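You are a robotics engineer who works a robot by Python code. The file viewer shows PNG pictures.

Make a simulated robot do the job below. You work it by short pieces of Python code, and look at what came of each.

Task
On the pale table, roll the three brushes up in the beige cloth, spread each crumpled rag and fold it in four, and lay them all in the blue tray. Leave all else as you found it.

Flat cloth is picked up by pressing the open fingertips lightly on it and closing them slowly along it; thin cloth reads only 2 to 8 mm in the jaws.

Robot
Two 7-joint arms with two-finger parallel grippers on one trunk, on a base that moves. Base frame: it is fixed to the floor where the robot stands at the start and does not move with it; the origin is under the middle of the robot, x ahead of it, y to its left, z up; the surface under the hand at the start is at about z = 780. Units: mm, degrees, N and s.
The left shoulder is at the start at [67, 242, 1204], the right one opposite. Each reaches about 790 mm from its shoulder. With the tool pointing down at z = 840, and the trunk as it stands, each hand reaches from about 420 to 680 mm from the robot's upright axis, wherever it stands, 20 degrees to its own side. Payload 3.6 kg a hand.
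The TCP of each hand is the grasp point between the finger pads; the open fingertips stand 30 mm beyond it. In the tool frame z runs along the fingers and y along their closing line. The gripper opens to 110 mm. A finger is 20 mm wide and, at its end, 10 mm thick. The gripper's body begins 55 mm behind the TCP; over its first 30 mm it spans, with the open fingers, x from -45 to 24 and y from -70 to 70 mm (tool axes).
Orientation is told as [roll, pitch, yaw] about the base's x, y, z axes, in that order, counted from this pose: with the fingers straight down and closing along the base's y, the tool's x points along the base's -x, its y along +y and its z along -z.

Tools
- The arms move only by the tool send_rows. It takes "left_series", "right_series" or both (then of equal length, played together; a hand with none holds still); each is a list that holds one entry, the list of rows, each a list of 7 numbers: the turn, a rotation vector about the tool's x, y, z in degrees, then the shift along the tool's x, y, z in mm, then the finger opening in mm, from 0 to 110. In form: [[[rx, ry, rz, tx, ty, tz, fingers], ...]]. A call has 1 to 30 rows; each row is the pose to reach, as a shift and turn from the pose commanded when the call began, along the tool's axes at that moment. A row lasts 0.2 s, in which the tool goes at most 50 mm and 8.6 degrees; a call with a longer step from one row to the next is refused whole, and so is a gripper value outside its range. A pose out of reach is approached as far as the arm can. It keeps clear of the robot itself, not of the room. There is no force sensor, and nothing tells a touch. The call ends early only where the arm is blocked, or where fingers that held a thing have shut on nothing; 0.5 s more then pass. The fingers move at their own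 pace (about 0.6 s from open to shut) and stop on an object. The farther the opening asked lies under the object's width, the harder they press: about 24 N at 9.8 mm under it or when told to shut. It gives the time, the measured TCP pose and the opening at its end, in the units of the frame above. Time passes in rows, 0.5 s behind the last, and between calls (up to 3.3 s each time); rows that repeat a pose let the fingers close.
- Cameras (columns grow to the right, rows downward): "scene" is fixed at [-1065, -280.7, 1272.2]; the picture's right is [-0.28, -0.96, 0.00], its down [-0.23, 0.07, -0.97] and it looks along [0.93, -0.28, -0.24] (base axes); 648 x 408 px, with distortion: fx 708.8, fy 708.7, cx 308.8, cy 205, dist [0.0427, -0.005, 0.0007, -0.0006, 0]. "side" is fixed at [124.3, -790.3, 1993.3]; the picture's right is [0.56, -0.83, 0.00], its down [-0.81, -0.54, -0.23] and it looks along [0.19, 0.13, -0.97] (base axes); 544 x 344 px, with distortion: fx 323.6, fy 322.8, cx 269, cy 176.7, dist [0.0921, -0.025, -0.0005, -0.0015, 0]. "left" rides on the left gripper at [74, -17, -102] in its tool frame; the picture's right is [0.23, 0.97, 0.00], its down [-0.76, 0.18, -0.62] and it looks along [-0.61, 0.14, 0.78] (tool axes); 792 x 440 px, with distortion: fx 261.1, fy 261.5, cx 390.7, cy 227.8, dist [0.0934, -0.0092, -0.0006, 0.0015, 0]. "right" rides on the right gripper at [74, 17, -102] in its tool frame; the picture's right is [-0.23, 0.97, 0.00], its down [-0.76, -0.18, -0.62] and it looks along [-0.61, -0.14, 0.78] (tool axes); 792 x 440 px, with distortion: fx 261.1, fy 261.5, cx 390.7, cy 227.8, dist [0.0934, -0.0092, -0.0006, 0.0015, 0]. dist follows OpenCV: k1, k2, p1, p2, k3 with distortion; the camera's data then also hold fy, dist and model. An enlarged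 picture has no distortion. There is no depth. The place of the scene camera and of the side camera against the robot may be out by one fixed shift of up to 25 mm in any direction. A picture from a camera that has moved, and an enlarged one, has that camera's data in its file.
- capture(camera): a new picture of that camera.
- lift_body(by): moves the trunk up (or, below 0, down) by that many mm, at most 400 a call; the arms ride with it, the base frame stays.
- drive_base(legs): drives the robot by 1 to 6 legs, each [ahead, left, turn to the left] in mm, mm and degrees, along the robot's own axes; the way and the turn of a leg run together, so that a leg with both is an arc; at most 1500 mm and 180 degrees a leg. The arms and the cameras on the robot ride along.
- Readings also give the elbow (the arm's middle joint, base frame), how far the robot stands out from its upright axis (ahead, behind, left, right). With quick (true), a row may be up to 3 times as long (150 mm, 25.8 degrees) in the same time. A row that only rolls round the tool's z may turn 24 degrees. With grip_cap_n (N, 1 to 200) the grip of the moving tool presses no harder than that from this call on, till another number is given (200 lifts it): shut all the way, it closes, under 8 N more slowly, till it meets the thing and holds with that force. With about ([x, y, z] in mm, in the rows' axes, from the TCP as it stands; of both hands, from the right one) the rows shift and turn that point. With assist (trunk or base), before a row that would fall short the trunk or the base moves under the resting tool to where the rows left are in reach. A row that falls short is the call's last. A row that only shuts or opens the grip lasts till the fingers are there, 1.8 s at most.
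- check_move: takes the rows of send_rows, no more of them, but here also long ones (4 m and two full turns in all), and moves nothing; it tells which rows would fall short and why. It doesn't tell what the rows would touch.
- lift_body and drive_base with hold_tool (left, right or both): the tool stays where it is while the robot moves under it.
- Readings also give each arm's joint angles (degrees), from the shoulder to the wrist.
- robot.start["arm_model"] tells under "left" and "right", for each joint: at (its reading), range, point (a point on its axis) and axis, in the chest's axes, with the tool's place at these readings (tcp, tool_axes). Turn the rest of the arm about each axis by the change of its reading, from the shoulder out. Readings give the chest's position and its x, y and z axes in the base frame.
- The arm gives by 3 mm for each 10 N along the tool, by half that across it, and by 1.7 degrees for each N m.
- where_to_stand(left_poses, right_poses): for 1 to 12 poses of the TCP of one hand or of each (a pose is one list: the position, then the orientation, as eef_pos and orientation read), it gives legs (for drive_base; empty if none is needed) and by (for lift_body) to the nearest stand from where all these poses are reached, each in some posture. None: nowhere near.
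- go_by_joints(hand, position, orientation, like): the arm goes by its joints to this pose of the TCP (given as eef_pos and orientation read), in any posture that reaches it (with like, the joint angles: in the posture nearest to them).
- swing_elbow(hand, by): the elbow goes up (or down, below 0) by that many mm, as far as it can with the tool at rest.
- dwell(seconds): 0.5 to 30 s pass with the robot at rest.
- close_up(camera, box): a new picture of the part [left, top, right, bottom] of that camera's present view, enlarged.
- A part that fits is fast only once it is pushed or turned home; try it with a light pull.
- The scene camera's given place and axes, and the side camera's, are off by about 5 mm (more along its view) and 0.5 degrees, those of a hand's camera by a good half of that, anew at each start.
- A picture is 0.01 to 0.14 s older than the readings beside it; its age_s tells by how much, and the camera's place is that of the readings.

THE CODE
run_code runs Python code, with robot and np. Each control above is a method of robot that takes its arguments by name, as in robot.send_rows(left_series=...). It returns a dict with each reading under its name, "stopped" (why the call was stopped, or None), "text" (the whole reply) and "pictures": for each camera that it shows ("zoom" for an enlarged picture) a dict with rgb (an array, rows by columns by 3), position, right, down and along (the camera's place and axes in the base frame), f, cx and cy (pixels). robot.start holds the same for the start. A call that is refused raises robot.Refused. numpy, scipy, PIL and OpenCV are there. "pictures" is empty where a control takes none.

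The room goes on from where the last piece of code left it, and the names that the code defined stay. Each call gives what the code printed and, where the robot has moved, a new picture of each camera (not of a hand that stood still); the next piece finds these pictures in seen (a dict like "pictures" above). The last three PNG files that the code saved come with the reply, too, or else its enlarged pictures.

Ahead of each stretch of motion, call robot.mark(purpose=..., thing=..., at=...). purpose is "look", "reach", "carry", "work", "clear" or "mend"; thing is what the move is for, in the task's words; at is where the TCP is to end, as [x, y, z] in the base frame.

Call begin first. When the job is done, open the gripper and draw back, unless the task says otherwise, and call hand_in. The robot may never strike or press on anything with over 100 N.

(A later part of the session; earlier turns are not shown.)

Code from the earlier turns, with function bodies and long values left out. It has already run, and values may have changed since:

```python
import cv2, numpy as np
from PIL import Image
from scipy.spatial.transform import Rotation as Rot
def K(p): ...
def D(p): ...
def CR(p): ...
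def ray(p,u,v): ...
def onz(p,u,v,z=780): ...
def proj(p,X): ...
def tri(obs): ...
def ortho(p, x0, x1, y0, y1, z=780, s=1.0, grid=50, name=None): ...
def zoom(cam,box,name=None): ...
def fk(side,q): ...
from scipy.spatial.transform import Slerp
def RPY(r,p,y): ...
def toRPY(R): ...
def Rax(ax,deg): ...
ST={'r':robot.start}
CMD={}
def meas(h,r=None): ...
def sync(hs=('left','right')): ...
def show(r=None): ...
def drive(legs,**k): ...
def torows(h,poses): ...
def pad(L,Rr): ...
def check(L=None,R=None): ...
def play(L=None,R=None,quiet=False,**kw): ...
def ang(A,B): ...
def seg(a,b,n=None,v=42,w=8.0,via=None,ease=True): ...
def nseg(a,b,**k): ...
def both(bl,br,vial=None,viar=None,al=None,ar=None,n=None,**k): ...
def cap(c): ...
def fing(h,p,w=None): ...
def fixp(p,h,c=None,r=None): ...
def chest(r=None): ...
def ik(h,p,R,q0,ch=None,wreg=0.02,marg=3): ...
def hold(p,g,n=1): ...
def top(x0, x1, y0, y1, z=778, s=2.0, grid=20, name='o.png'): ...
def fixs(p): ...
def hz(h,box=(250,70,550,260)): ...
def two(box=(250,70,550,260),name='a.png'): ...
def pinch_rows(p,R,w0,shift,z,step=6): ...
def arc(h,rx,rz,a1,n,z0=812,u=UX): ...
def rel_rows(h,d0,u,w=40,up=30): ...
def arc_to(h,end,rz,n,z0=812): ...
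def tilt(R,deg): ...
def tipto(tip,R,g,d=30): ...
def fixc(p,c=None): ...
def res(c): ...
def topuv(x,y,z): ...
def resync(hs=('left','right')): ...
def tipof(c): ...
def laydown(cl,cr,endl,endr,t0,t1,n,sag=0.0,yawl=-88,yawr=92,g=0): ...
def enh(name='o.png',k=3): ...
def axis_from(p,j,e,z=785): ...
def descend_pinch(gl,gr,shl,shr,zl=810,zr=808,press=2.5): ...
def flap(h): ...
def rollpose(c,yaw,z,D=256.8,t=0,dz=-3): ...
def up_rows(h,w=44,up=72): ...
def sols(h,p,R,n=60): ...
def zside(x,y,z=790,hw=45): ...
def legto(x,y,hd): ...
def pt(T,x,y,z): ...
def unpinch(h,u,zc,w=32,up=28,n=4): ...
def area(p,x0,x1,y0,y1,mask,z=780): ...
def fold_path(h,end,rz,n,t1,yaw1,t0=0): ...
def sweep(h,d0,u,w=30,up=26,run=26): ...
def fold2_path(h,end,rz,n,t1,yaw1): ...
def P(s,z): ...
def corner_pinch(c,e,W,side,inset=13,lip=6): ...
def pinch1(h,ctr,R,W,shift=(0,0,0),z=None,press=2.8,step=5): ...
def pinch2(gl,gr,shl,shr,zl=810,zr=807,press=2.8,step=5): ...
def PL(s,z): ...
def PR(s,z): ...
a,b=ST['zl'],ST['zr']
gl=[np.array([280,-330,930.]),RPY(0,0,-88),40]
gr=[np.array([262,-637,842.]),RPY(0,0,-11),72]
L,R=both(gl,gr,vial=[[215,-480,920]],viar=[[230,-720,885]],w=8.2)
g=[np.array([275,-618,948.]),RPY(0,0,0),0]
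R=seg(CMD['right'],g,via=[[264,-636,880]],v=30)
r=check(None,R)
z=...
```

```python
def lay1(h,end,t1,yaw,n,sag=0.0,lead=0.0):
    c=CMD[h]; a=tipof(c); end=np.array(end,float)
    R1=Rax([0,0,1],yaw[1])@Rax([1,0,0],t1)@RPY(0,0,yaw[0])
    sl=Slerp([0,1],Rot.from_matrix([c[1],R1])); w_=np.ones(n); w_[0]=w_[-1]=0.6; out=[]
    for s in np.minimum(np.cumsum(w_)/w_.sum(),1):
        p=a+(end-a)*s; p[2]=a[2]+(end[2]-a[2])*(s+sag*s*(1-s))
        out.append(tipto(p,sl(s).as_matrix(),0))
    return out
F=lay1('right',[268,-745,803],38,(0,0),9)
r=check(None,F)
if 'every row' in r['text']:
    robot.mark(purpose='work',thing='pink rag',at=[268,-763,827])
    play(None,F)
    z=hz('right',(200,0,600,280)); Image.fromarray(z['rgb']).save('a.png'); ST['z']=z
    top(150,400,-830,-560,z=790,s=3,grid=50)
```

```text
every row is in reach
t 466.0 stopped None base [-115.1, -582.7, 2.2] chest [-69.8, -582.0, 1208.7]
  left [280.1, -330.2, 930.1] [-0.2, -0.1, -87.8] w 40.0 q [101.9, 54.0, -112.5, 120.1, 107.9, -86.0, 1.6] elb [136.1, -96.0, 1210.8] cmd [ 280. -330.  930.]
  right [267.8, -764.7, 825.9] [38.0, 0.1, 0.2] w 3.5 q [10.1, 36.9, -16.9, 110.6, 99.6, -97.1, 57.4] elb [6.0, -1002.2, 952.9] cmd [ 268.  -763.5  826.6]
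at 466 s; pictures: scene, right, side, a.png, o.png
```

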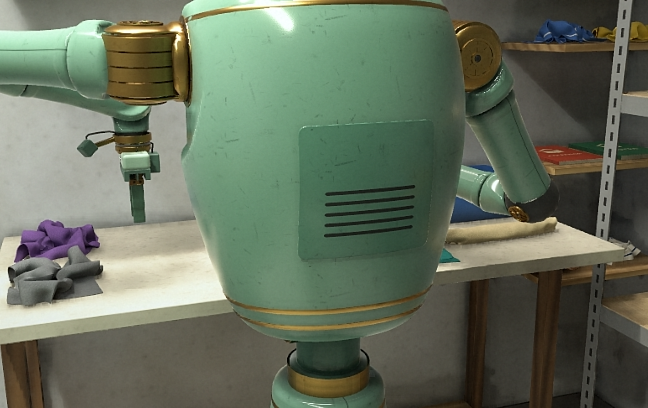

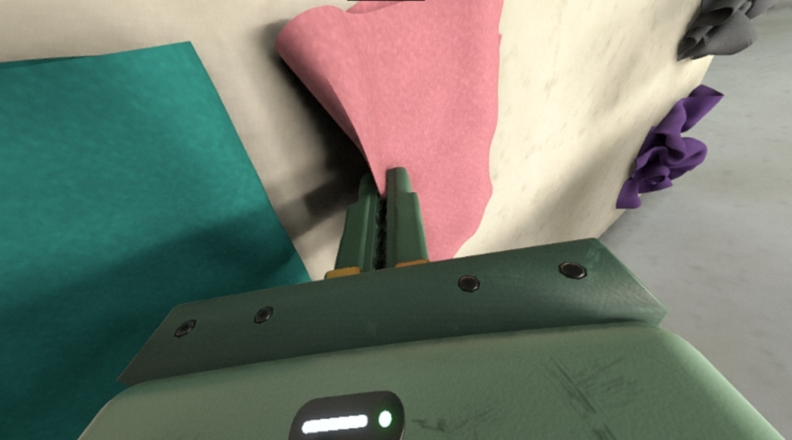

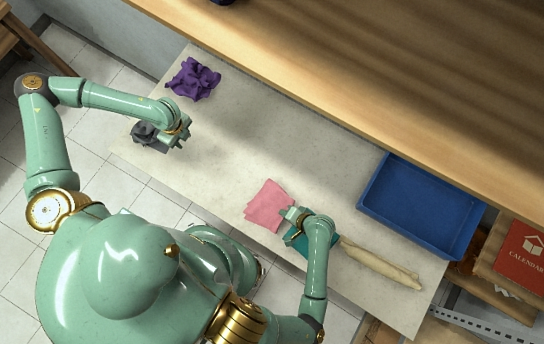

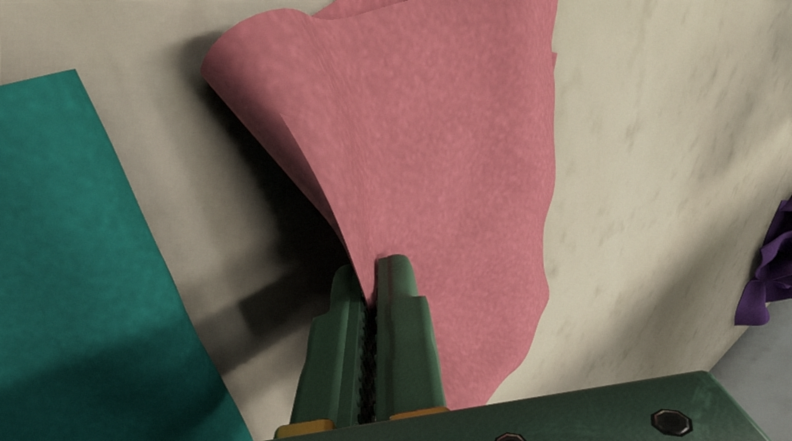

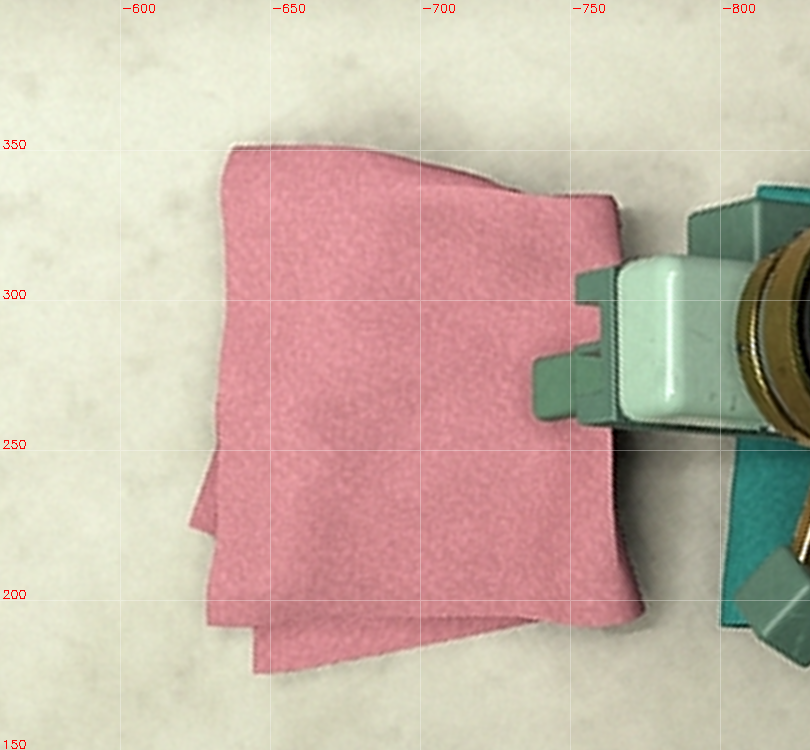

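```python
def withdraw(h,w=22,d=(12,30,55),side=None):
    p,R,_=CMD[h]; b=-R[:,2]; side=np.zeros(3) if side is None else np.array(side,float)
    return [[p,R,w*0.6],[p+b*3+side*0.3,R,w]]+[[p+b*k+side,R,w] for k in d]
robot.mark(purpose='clear',thing='pink rag',at=[268,-805,870])
play(None,withdraw('right',side=[0,-10,-3]))
z=hz('right',(200,0,600,280)); Image.fromarray(z['rgb']).save('a.png'); ST['z']=z
top(150,400,-830,-560,z=790,s=3,grid=50)
```

```text
t 467.7 stopped None base [-115.1, -582.7, 2.2] chest [-70.0, -582.3, 1208.8]
  left [280.0, -330.4, 930.2] [-0.2, 0.0, -87.8] w 40.0 q [101.9, 54.0, -112.5, 120.1, 107.9, -86.0, 1.6] elb [136.1, -96.0, 1210.8] cmd [ 280. -330.  930.]
  right [268.2, -808.7, 866.8] [37.9, 0.1, 0.2] w 21.6 q [9.6, 45.3, -11.9, 113.8, 109.6, -99.3, 58.8] elb [3.9, -1038.9, 983.9] cmd [ 268.  -807.3  867. ]
at 468 s; pictures: scene, right, side, a.png, o.png
```

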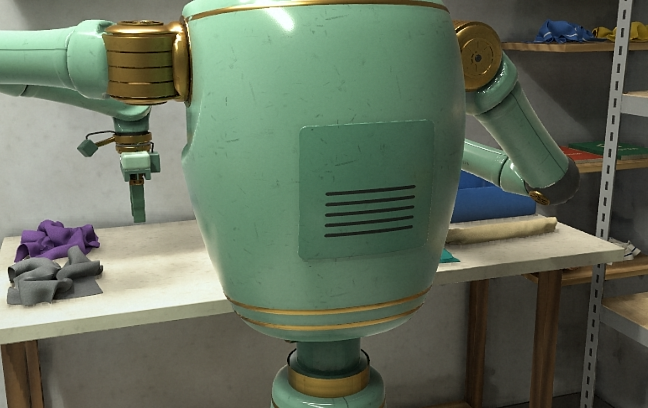

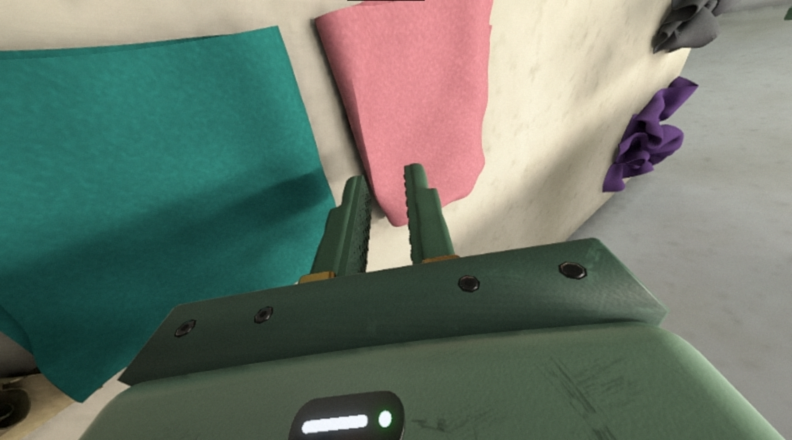

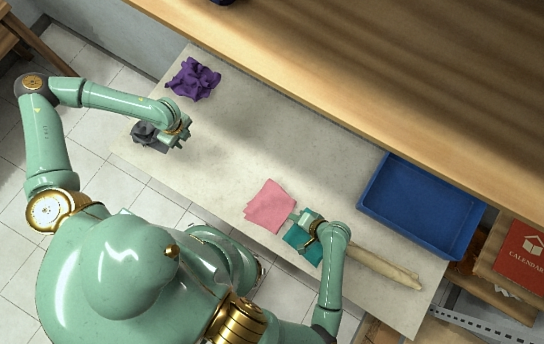

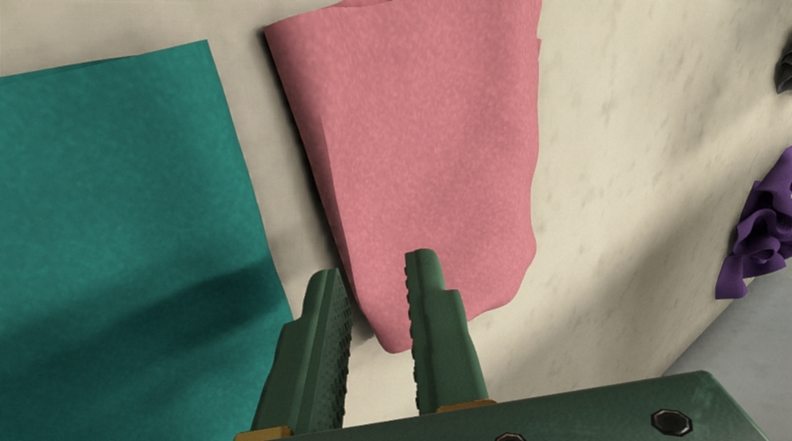

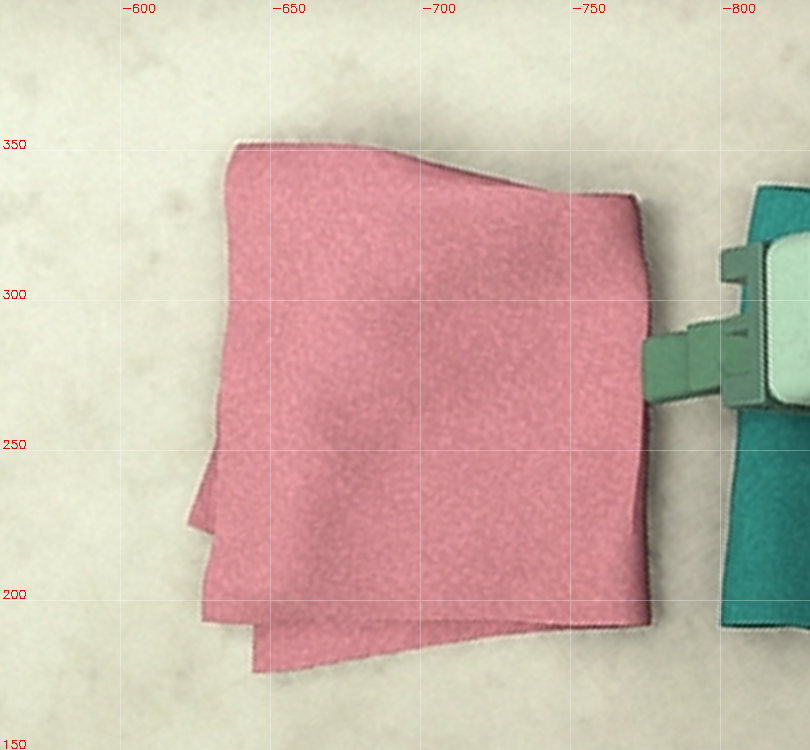

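```python
robot.mark(purpose='reach',thing='grey rag',at=[236,-244,836])
drive([legto(-116,-395,2.3)]); resync(['left','right'])
gr=[np.array([236,-244,836.]),RPY(0,0,99),42]; gl=[np.array([290,-60,940.]),RPY(0,0,-88),40]
L,R=both(gl,gr,viar=[[260,-350,890]])
r=check(L,R)
if 'every row' in r['text']:
    play(L,R)
    z=hz('right',(280,80,520,270)); Image.fromarray(z['rgb']).save('a.png'); ST['z']=z
```

```text
t 469.4 stopped None base [-113.8, -395.0, 2.1] chest [-70.1, -395.9, 1208.5]
  left [280.4, -144.6, 930.7] [-0.2, 0.0, -88.0] w 40.0 q [101.9, 54.0, -112.5, 120.1, 107.9, -86.0, 1.6] elb [137.0, 92.0, 1211.1] cmd [ 280.4 -144.6  930.7]
  right [267.3, -622.2, 866.4] [38.0, 0.1, 0.1] w 21.6 q [9.6, 45.3, -11.9, 113.8, 109.6, -99.3, 58.7] elb [3.0, -850.9, 984.0] cmd [ 267.3 -622.2  866.4]
every row is in reach
t 473.1 stopped None base [-113.8, -395.3, 2.1] chest [-69.9, -394.1, 1208.1]
  left [289.7, -58.4, 939.7] [-0.2, -0.1, -88.0] w 40.0 q [103.1, 65.9, -111.4, 115.5, 111.3, -88.6, -14.3] elb [83.0, 126.9, 1209.8] cmd [290. -60. 940.]
  right [236.0, -242.8, 835.7] [0.2, 0.1, 98.9] w 42.4 q [48.4, -15.5, -69.9, 74.4, 79.6, -127.5, 23.2] elb [154.1, -518.1, 990.8] cmd [ 236. -244.  836.]
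at 473 s; pictures: scene, right, left, side, a.png
```

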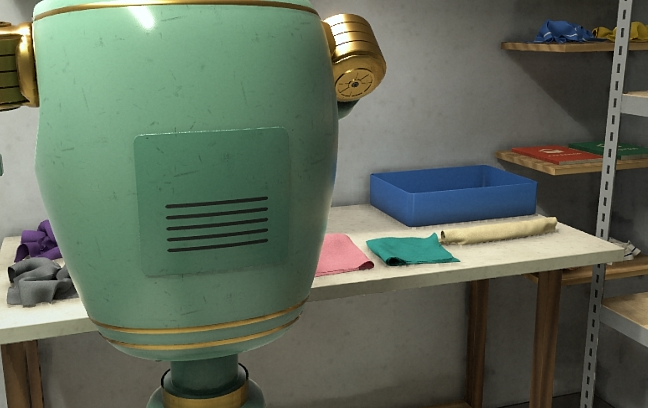

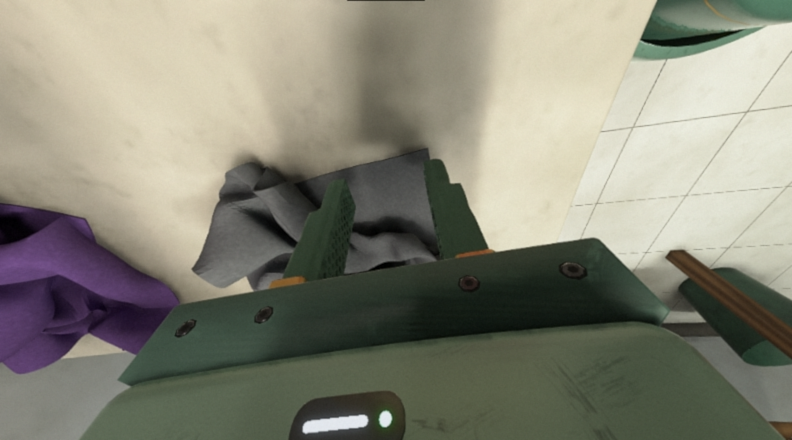

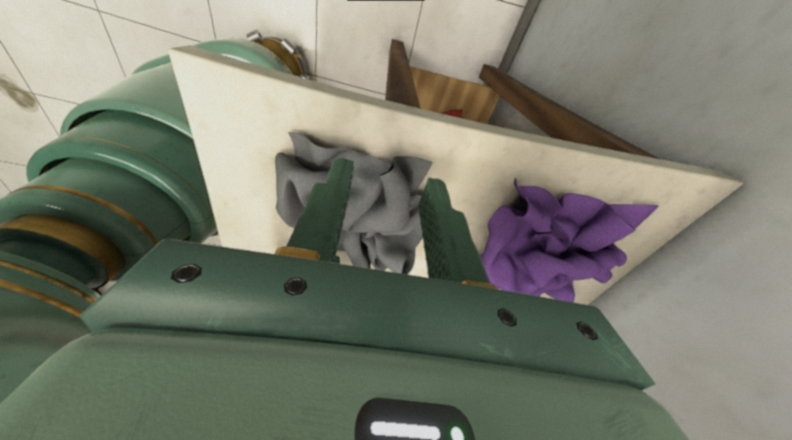

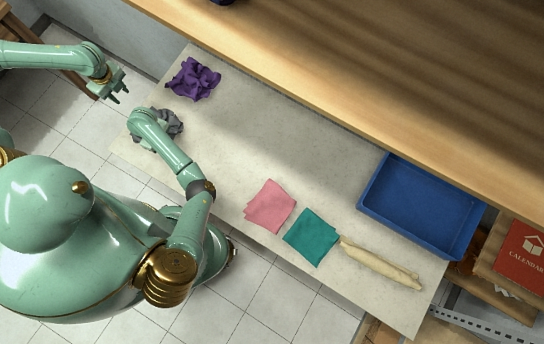

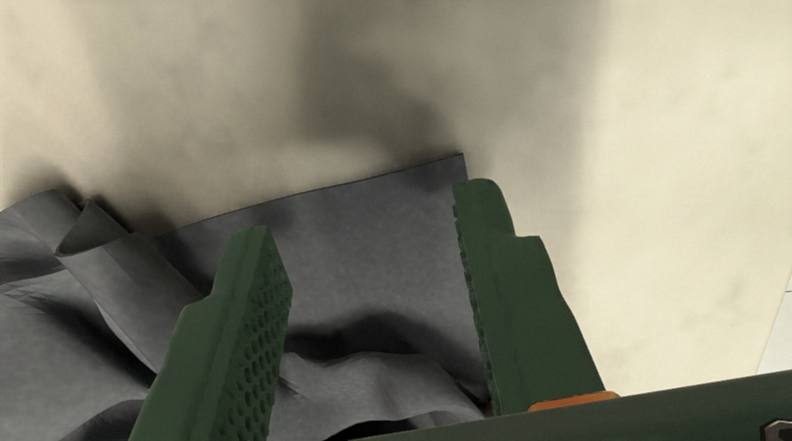

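```python
z=ST['z']; c=onz(z,464,154,781); e=onz(z,290,197,781); print(c,e)
ctr,d,an=corner_pinch(c,e,40,1); print(ctr,an)
robot.mark(purpose='reach',thing='grey rag',at=[float(ctr[0]),float(ctr[1]),810])
pinch1('right',ctr,RPY(0,0,90+an),40,shift=d*8,z=809)
if ST['r']['right_grip_width']>1:
    robot.mark(purpose='work',thing='grey rag',at=[318,-362,975])
    gr=[np.array([318,-362,975.]),RPY(0,0,94),0]
    R=seg(CMD['right'],gr,via=[[250,-255,930]],v=35)
    r=check(None,R)
    if 'every row' in r['text']:
        play(None,R)
        z=hz('left',(220,70,520,280)); Image.fromarray(z['rgb']).save('a.png'); ST['zl']=z
        ST['pk']=zside(270,-200,hw=55); ortho(ST['pk'],140,400,-340,-60,z=785,s=3,grid=20,name='o.png')
```

```text
[ 210.23998977 -253.21977589  781.        ] [ 257.02350438 -244.65213635  781.        ]
[ 233.47287237 -235.74885244  781.        ] 10.377792889180967
right touch 812.6 cmd 809
t 475.7 stopped None base [-113.8, -395.3, 2.1] chest [-70.7, -394.3, 1208.0]
  left [289.3, -58.6, 939.7] [-0.2, -0.1, -88.0] w 40.0 q [103.0, 65.9, -111.4, 115.5, 111.2, -88.6, -14.2] elb [83.0, 126.9, 1209.8] cmd [290. -60. 940.]
  right [240.0, -232.4, 812.7] [0.1, -0.2, 100.5] w 5.9 q [48.2, -17.5, -71.1, 67.4, 73.8, -119.1, 14.8] elb [149.9, -507.9, 993.1] cmd [ 241.3 -234.3  809.8]
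every row is in reach
t 477.8 stopped None base [-113.8, -395.3, 2.1] chest [-70.0, -394.2, 1208.6]
  left [289.6, -58.7, 939.4] [-0.2, -0.1, -88.0] w 40.0 q [103.0, 65.9, -111.4, 115.5, 111.1, -88.5, -14.3] elb [83.0, 126.9, 1209.8] cmd [290. -60. 940.]
  right [317.7, -360.5, 975.1] [-0.1, 0.0, 94.0] w 2.4 q [73.0, 6.0, -68.8, 93.5, 118.5, -138.7, 40.0] elb [247.1, -630.0, 1086.9] cmd [ 318. -362.  975.]
at 478 s; pictures: scene, right, side, a.png, o.png
```

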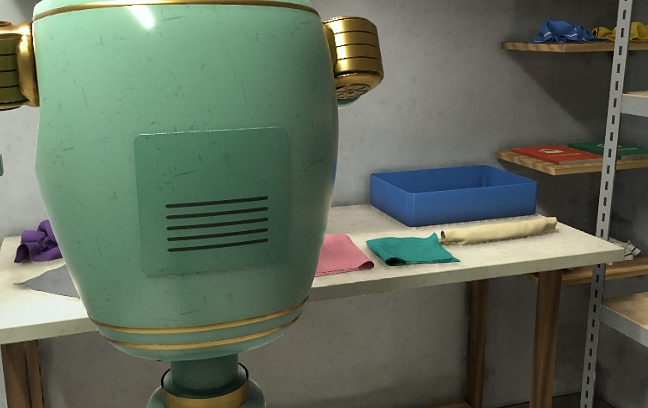

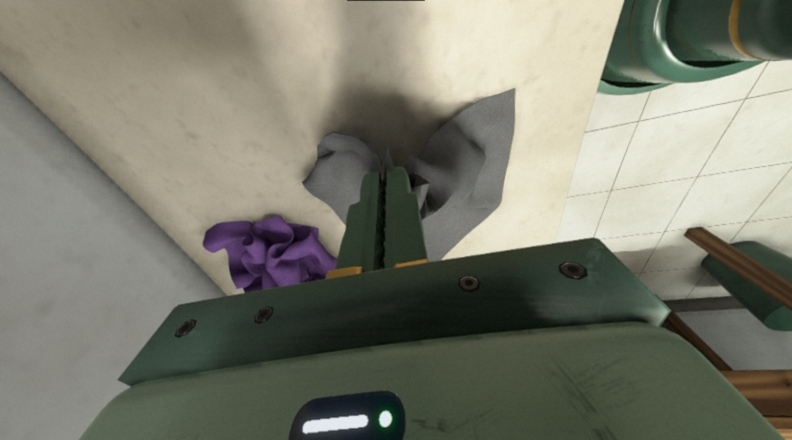

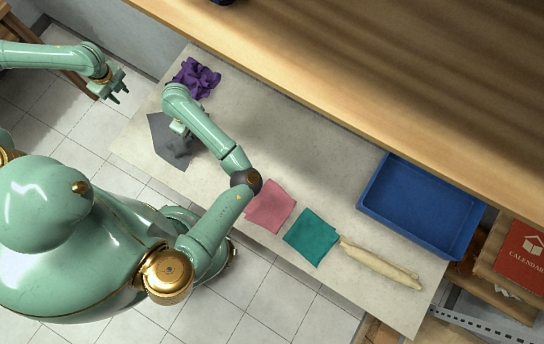

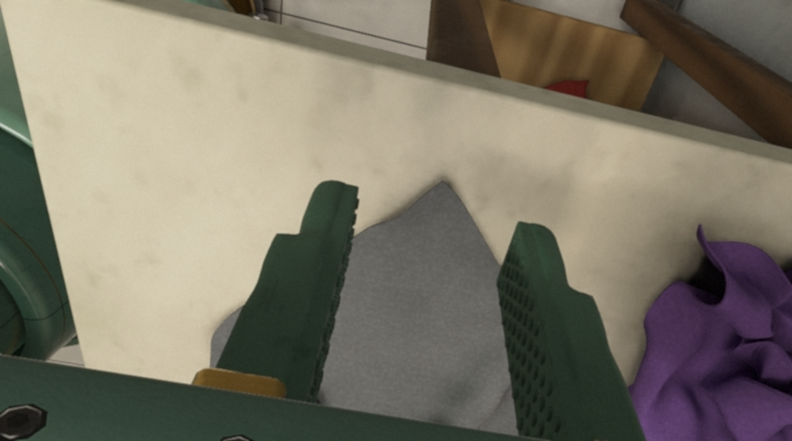

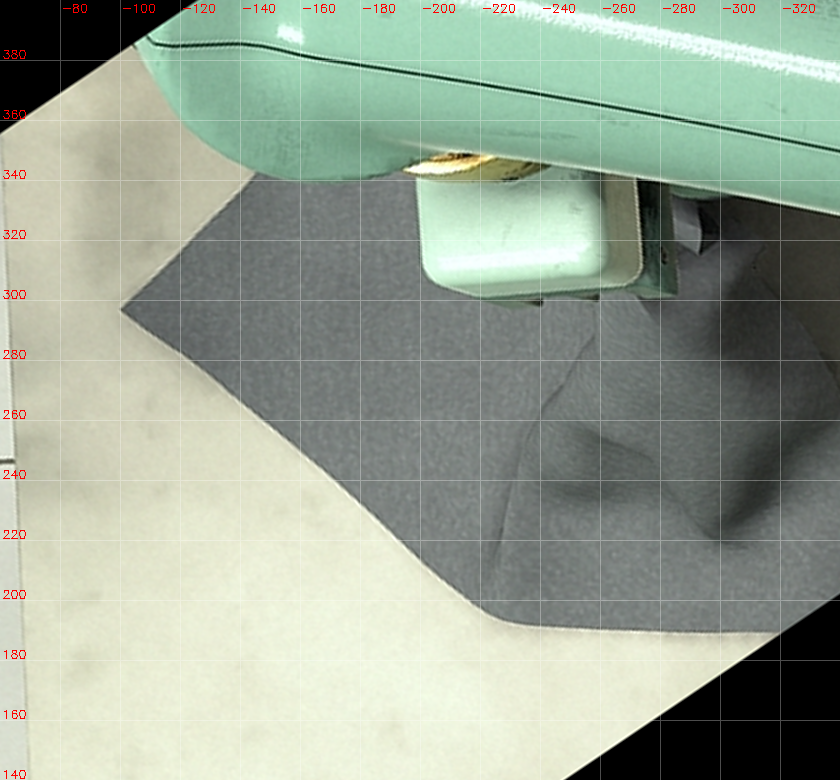

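```python
robot.mark(purpose='reach',thing='grey rag',at=[228,-335,860])
gr=[np.array([410,-425,968.]),RPY(0,0,100),0]; gl=[np.array([228,-325,868.]),RPY(0,0,-10),40]
L,R=both(gl,gr,vial=[[230,-150,900]],v=40)
r=check(L,R)
if 'every row' in r['text']:
    play(L,R)
    z=hz('left',(220,40,560,290)); Image.fromarray(z['rgb']).save('a.png'); ST['zl']=z
    z=hz('right',(380,20,660,240)); Image.fromarray(z['rgb']).save('b.png'); ST['zr']=z
```

```text
every row is in reach
t 480.9 stopped None base [-113.8, -395.3, 2.1] chest [-70.0, -394.3, 1208.5]
  left [228.0, -324.3, 867.9] [0.1, -0.1, -10.2] w 40.0 q [93.5, 20.0, -115.4, 116.5, 96.9, -80.7, 111.2] elb [238.0, -58.9, 1173.0] cmd [ 228. -325.  868.]
  right [409.5, -423.5, 967.6] [-0.1, 0.3, 99.8] w 2.4 q [72.0, 9.6, -60.0, 79.0, 111.1, -137.7, 12.3] elb [247.0, -651.9, 1086.1] cmd [ 410. -425.  968.]
at 481 s; pictures: scene, right, left, side, a.png, b.png
```

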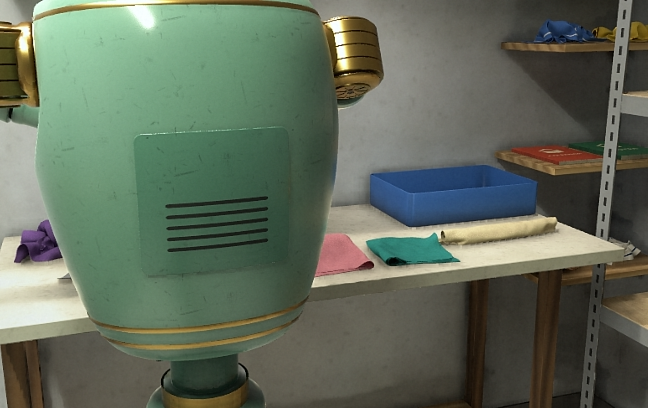

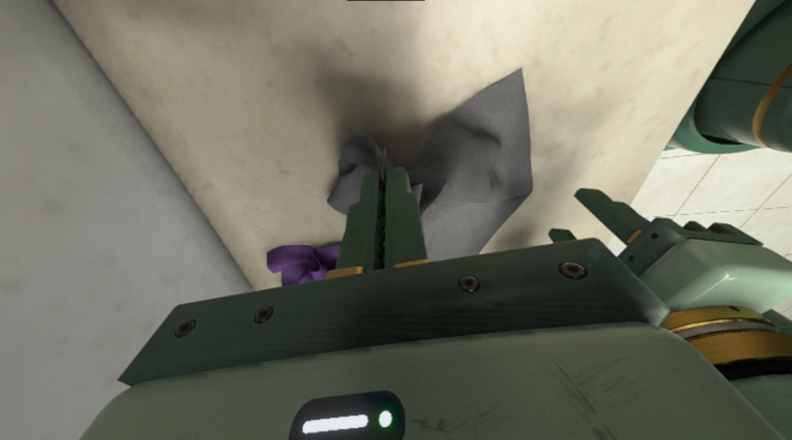

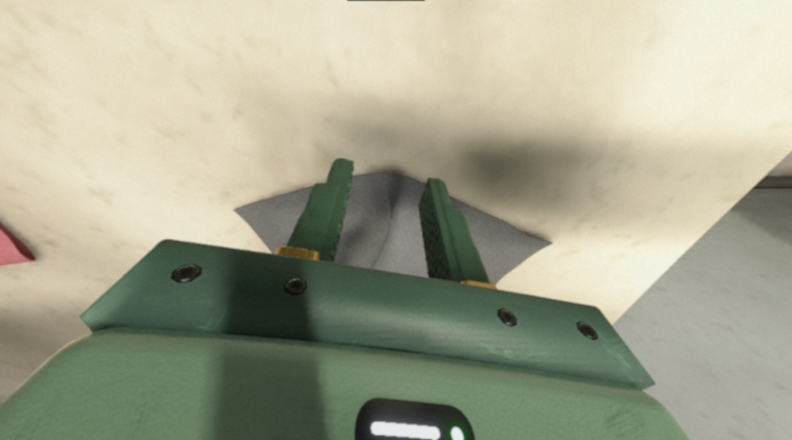

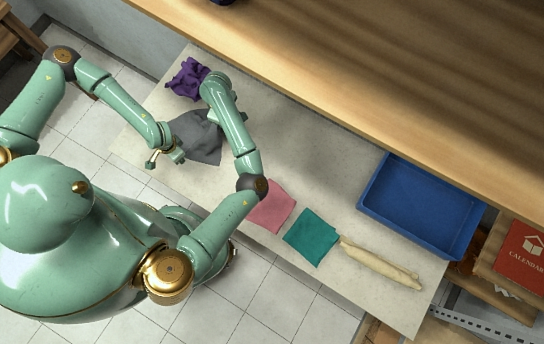

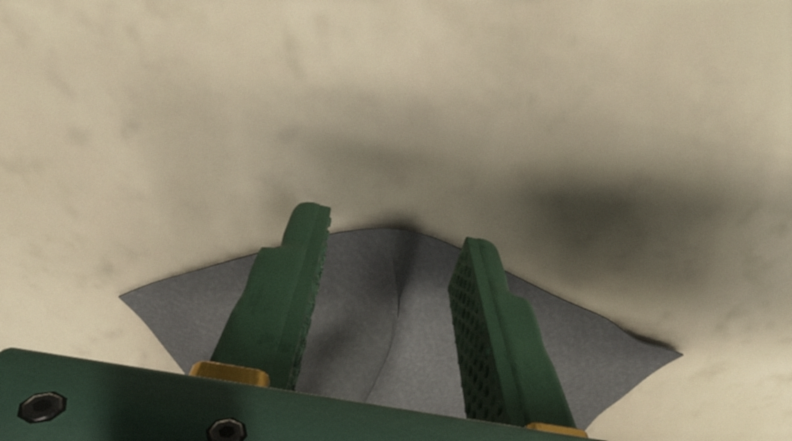

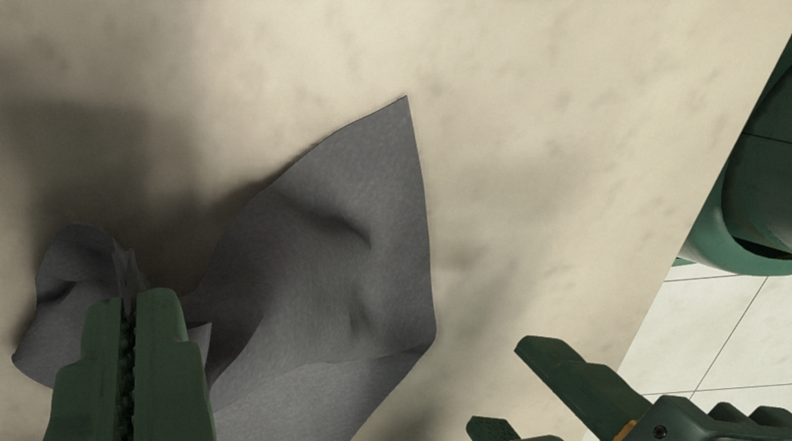

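```python
zl,zr=ST['zl'],ST['zr']
c=onz(zl,119,296,781); e=onz(zl,200,268,781); print(c,e,onz(zr,407,96,781),onz(zr,425,190,781),onz(zr,340,128,781))
ctr,d,an=corner_pinch(c,e,40,-1); print(ctr,an)
gl=[np.array([ctr[0],ctr[1],830.]),RPY(0,0,an-90),40]
L=seg(CMD['left'],gl,via=[[ctr[0]-15,ctr[1]+25,865]])
r=check(L+[[gl[0]-[0,0,20],gl[1],40]],None)
```

```text
[ 291.59769646 -451.79141941  781.        ] [ 273.76411893 -410.19816274  781.        ] [ 286.91514622 -449.2555943   781.        ] [ 268.00337531 -406.75089124  781.        ] [ 315.32732235 -437.62489778  781.        ]
[ 293.30002628 -422.77242437  781.        ] 113.20777913583463
every row is in reach
at 481 s; pictures: scene, side
```

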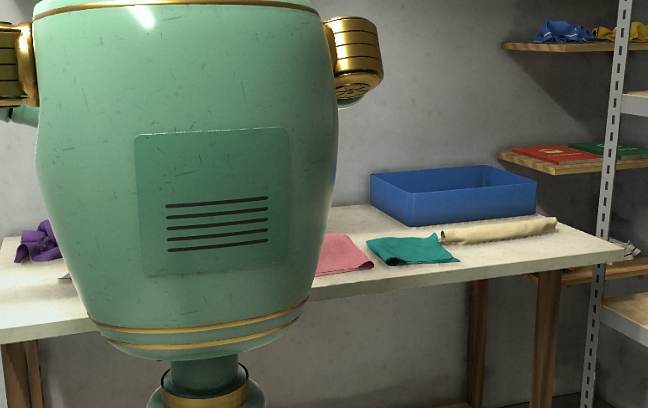

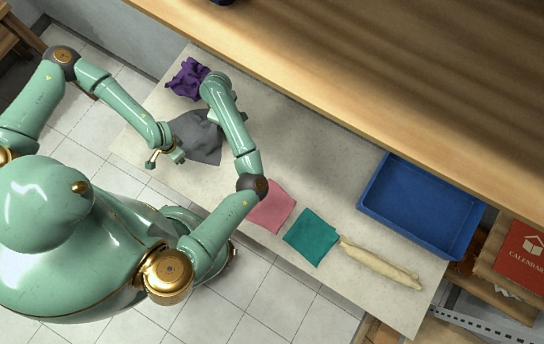

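```python
robot.mark(purpose='reach',thing='grey rag',at=[295,-424,830])
gl=[np.array([296,-425,832.]),RPY(0,0,24),40]; gr=[np.array([432,-430,980.]),CMD['right'][1],0]
L,R=both(gl,gr,vial=[[275,-395,865]])
r=check(L,R)
if 'every row' in r['text']:
    play(L,R)
    z=hz('left',(260,70,540,280)); Image.fromarray(z['rgb']).save('a.png'); ST['zl']=z
```

```text
every row is in reach
t 482.7 stopped None base [-113.8, -395.3, 2.1] chest [-69.8, -394.5, 1208.3]
  left [296.1, -424.9, 832.0] [0.1, -0.1, 24.3] w 40.0 q [87.9, 0.3, -113.3, 84.5, 104.1, -78.2, 132.2] elb [247.0, -166.1, 1143.1] cmd [ 296. -425.  832.]
  right [432.2, -428.7, 979.9] [-0.1, 0.4, 99.7] w 2.4 q [73.7, 7.6, -57.1, 72.8, 110.2, -139.2, 8.4] elb [251.0, -641.2, 1095.1] cmd [ 432. -430.  980.]
at 483 s; pictures: scene, right, left, side, a.png
```

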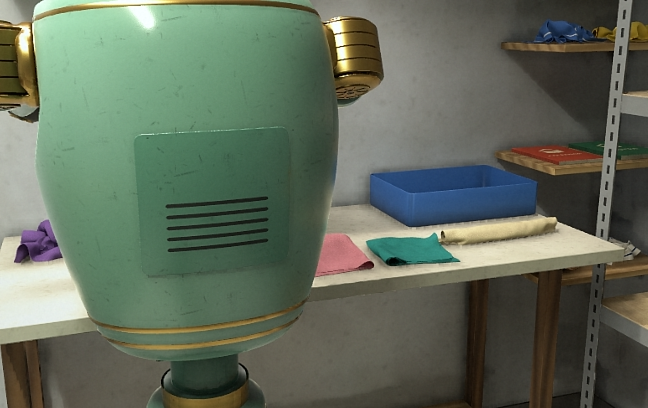

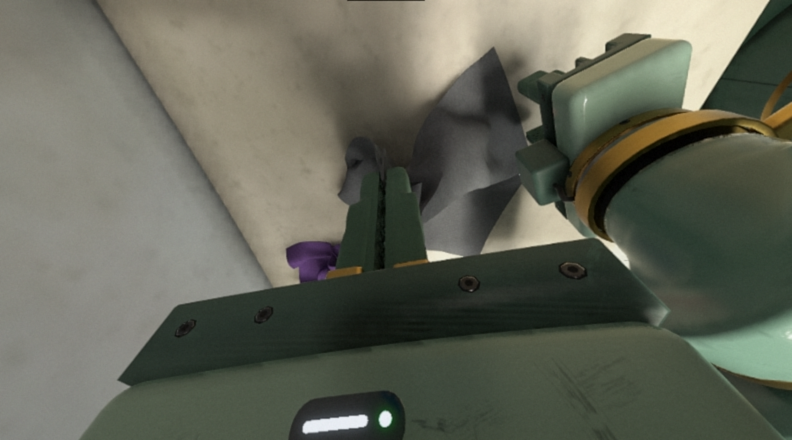

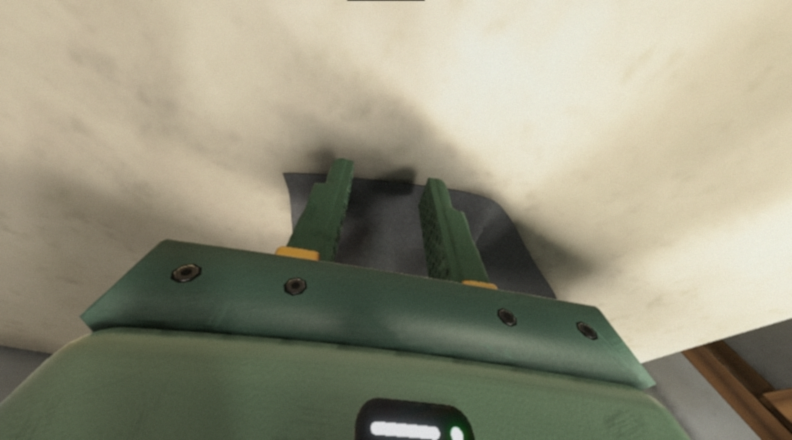

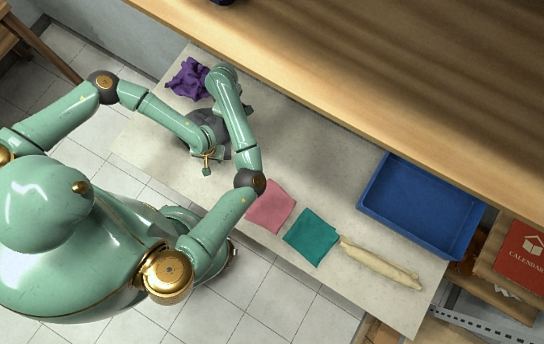

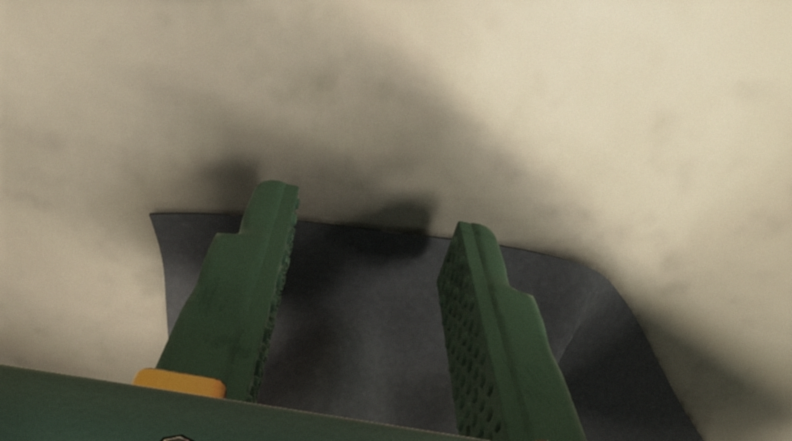

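```python
zl=ST['zl']
c=onz(zl,150,213,781); e=onz(zl,330,223,781); print(c,e)
ctr,d,an=corner_pinch(c,e,40,-1,inset=14); print(ctr,an)
Rp=Rax(d,-8)@RPY(0,0,an-90); print(Rp[:,2])
tip=np.array([ctr[0],ctr[1],781.]); g=tipto(tip,Rp,40); print(g[0])
r=check(seg(CMD['left'],[g[0]+[0,0,9],Rp,40],n=3)+[g],None)
```

```text
[ 339.62909001 -474.59461131  781.        ] [ 310.02386996 -430.56359968  781.        ]
[ 336.73979414 -445.20665511  781.        ] 123.91578214247423
[ 0.115494    0.07765493 -0.99026807]
[ 333.2749742  -447.53630308  810.70804206]
every row is in reach
at 483 s; pictures: scene, side
```

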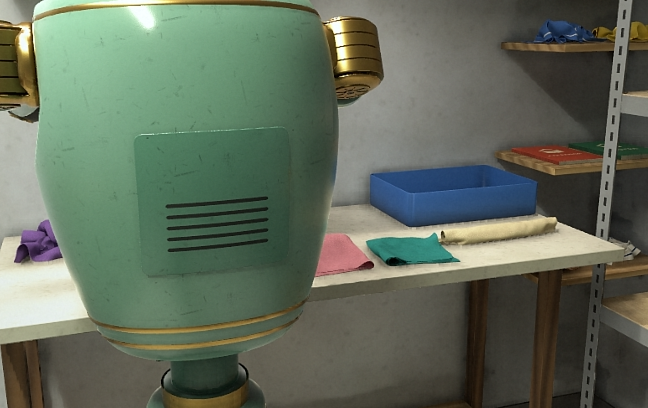

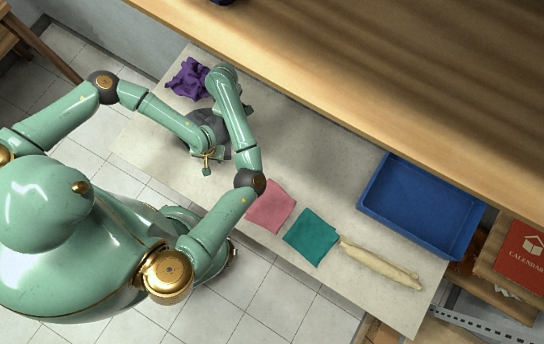

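```python
robot.mark(purpose='reach',thing='grey rag',at=[333,-447,812])
pinch1('left',g[0][:2],Rp,40,shift=d*6,z=811)
z=hz('left',(260,70,540,280)); Image.fromarray(z['rgb']).save('a.png'); ST['zl']=z
```

```text
left touch 814.4 cmd 811
t 487.5 stopped None base [-113.8, -395.3, 2.1] chest [-70.2, -394.6, 1208.3]
  left [330.1, -442.5, 814.5] [-0.5, -8.0, 33.9] w 2.4 q [86.2, -7.2, -116.1, 73.0, 100.1, -78.6, 141.2] elb [241.0, -206.1, 1134.1] cmd [ 329.9 -442.6  811.6]
  right [431.8, -428.7, 980.0] [-0.1, 0.4, 99.8] w 2.4 q [73.7, 7.6, -57.1, 72.8, 110.2, -139.2, 8.4] elb [251.0, -641.2, 1095.1] cmd [ 432. -430.  980.]
at 488 s; pictures: scene, left, side, a.png
```

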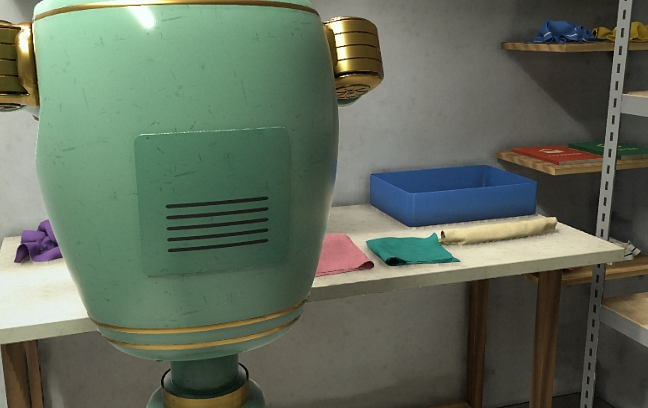

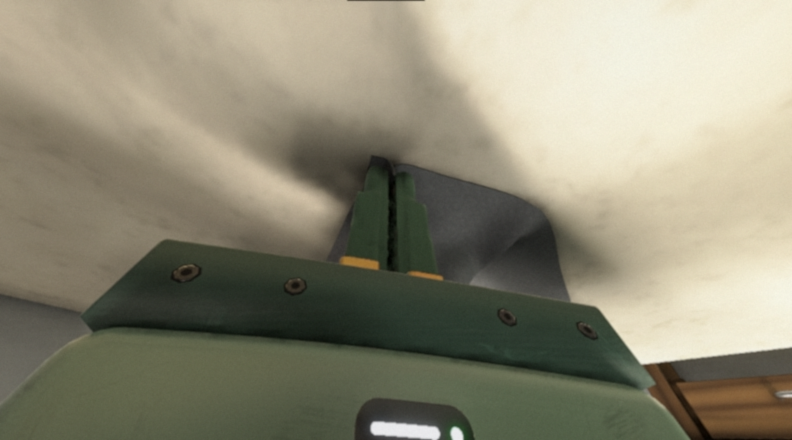

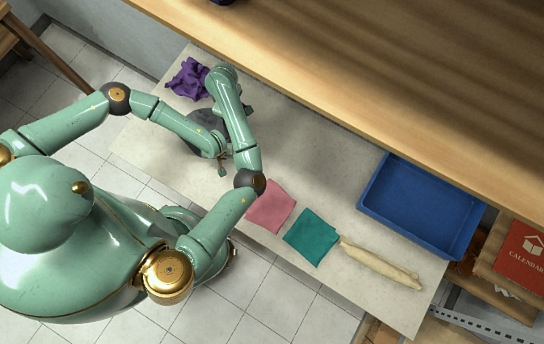

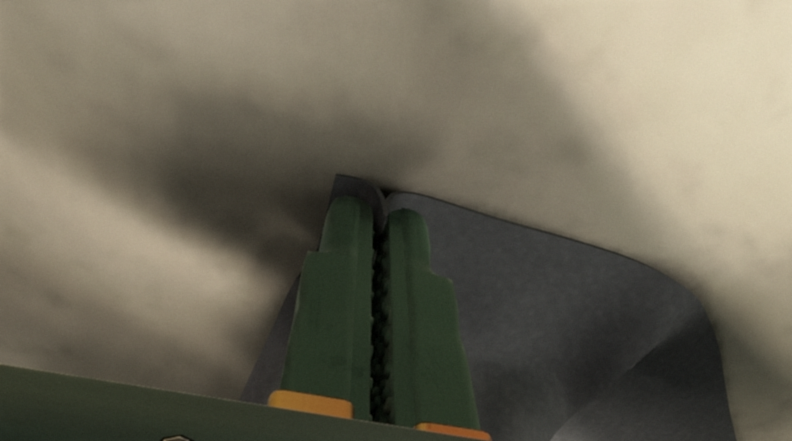

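```python
robot.mark(purpose='work',thing='grey rag',at=[474,-318,1090])
gl=tipto([484,-319,1064],tilt(RPY(0,0,-88),-20),0); gr=tipto([494,-579,1061],tilt(RPY(0,0,92),-20),0)
L,R=both(gl,gr,vial=[[290,-350,900],[380,-300,1090]],viar=[[455,-520,1010]],v=42,w=8.3)
D=[round(np.linalg.norm(tipof(a)-tipof(b))) for a,b in zip(L,R)]; print(D)
r=check(L,R)
if 'every row' in r['text'] and max(D)<266:
    play(L,R)
    a,b=two((200,0,600,280))
    top(300,600,-660,-260,z=1040,s=2,grid=50)
```

```text
[192, 187, 186, 187, 190, 196, 203, 211, 219, 228, 237, 244, 251, 256, 259, 260]
every row is in reach
t 491.2 stopped None base [-113.8, -395.3, 2.1] chest [-69.8, -394.4, 1208.4]
  left [473.7, -317.4, 1091.3] [20.2, 0.0, -87.9] w 2.4 q [106.0, 16.1, -91.1, 79.0, 111.0, -100.8, 4.7] elb [242.1, -83.1, 1252.0] cmd [ 473.7 -319.3 1092.2]
  right [483.9, -578.2, 1089.1] [-19.8, 0.2, 92.1] w 2.4 q [76.6, 27.8, -45.3, 89.3, 105.3, -138.8, 3.9] elb [237.0, -752.1, 1123.9] cmd [ 483.7 -579.3 1089.2]
Traceback (most recent call last):
  File "code187", line 9, in <module>
    top(300,600,-660,-260,z=1040,s=2,grid=50)
    ~~~^^^^^^^^^^^^^^^^^^^^^^^^^^^^^^^^^^^^^^
  File "code17", line 12, in top
    c=proj(sd,[[x,y,z+SH[2]] for x in(x0,x1) for y in(y0,y1)])
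  File "code2", line 15, in proj
    x=c[:,0]/c[:,2]; y=c[:,1]/c[:,2]; k1,k2,p1,p2,k3=D(p); r2=x*x+y*y
                                                     ~^^^
TypeError: 'list' object is not callable
at 492 s; pictures: scene, right, left, side, a.png
```

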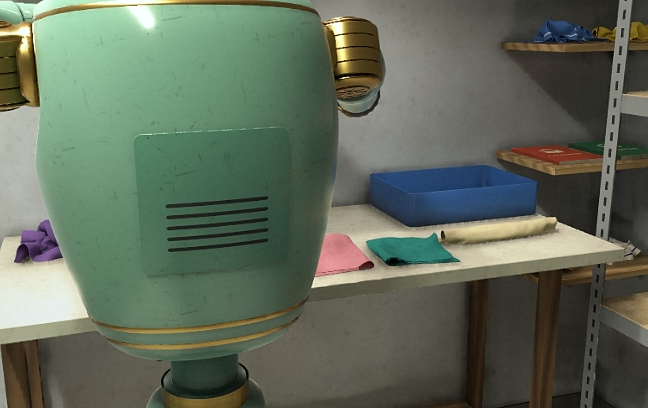

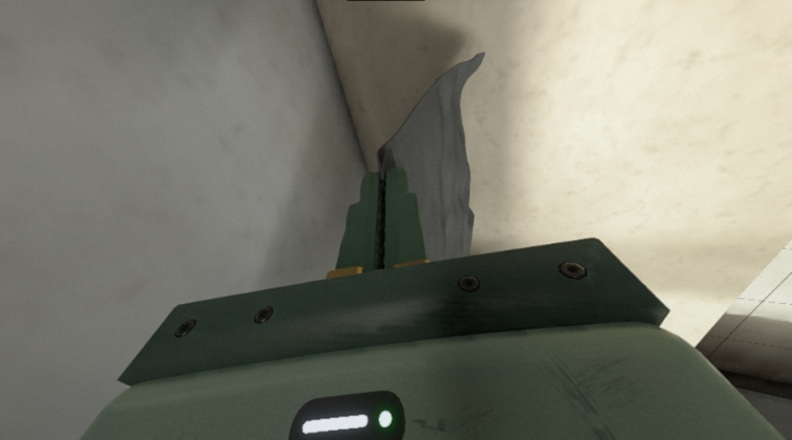

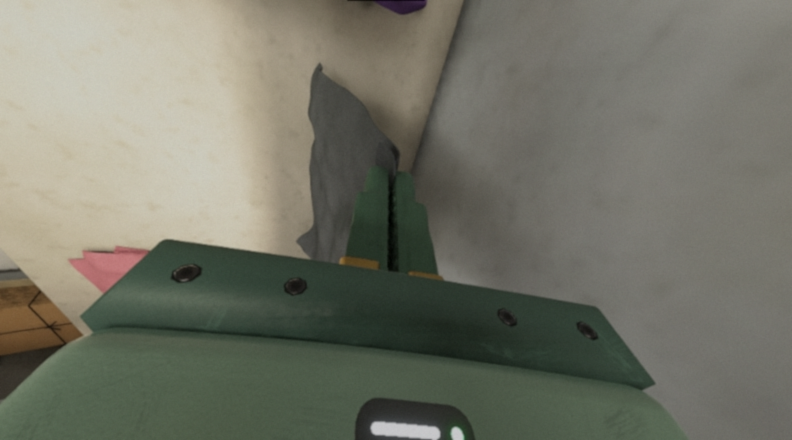

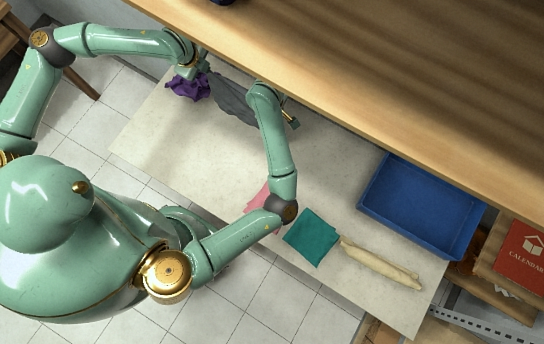

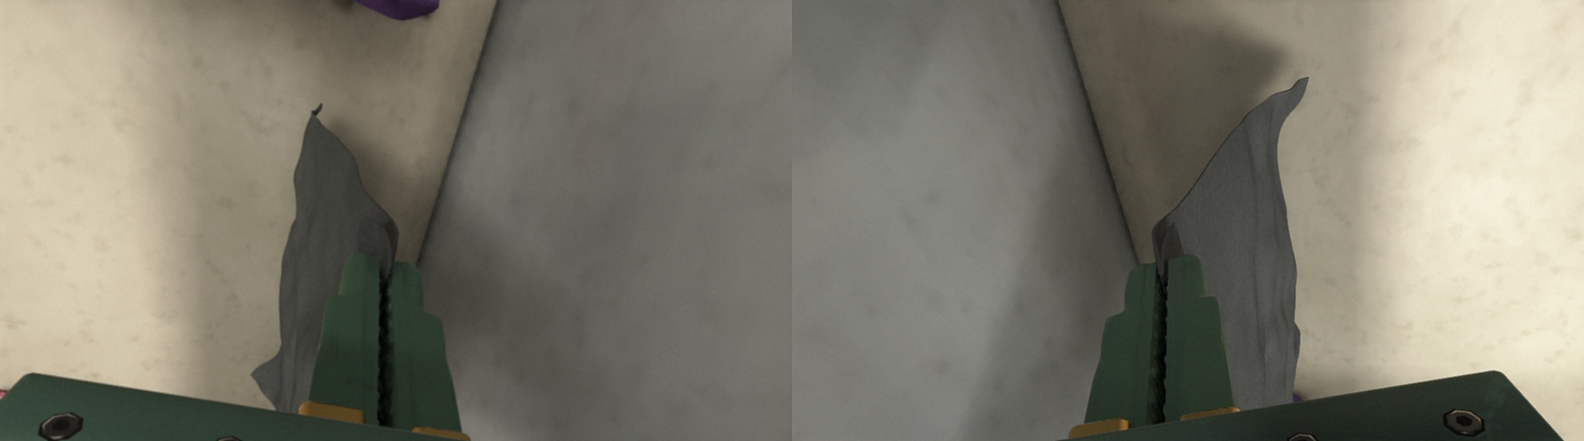

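```python
import linecache
src=''.join(linecache.getlines('code2'))
for l in src.split('\n'):
    if l.startswith('def D') or l.startswith('D='): print(l); exec(l)
a,b=ST['zl'],ST['zr']
print(tri([(a,251,374),(b,1308-792,78)]))
print(onz(a,321,104,815))
```

```text
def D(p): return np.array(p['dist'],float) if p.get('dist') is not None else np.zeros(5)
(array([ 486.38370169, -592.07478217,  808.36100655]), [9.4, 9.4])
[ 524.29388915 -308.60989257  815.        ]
at 492 s; pictures: none, as the robot has not moved
```

```python
robot.mark(purpose='work',thing='grey rag',at=[198,-322,819])
ml=tipto([493,-320,1038],tilt(RPY(0,0,-88),-24),0); mr=tipto([503,-580,1035],tilt(RPY(0,0,92),-24),0)
La,Ra=both(ml,mr,n=2)
Lb,Rb=laydown(ml,mr,[198,-321,789],[208,-582,787],-24,0,13,sag=0.0)
r=check(La+Lb,Ra+Rb)
if 'every row' in r['text']:
    play(La+Lb,Ra+Rb)
    a,b=two((250,70,550,280))
    top(130,540,-660,-260,z=780,s=2,grid=50)
```

```text
every row is in reach
t 495.4 stopped None base [-113.8, -395.3, 2.1] chest [-70.2, -394.5, 1208.6]
  left [197.8, -320.6, 819.3] [0.1, 0.0, -88.0] w 2.7 q [78.6, 22.8, -110.7, 116.8, 86.8, -88.6, 37.3] elb [215.9, -46.2, 1101.1] cmd [ 198. -321.  819.]
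  right [207.2, -581.2, 817.0] [0.0, 0.1, 92.1] w 2.4 q [28.4, 44.5, -54.2, 126.4, 84.4, -121.3, 14.5] elb [67.0, -833.0, 989.1] cmd [ 208. -582.  817.]
at 495 s; pictures: scene, right, left, side, a.png, o.png
```

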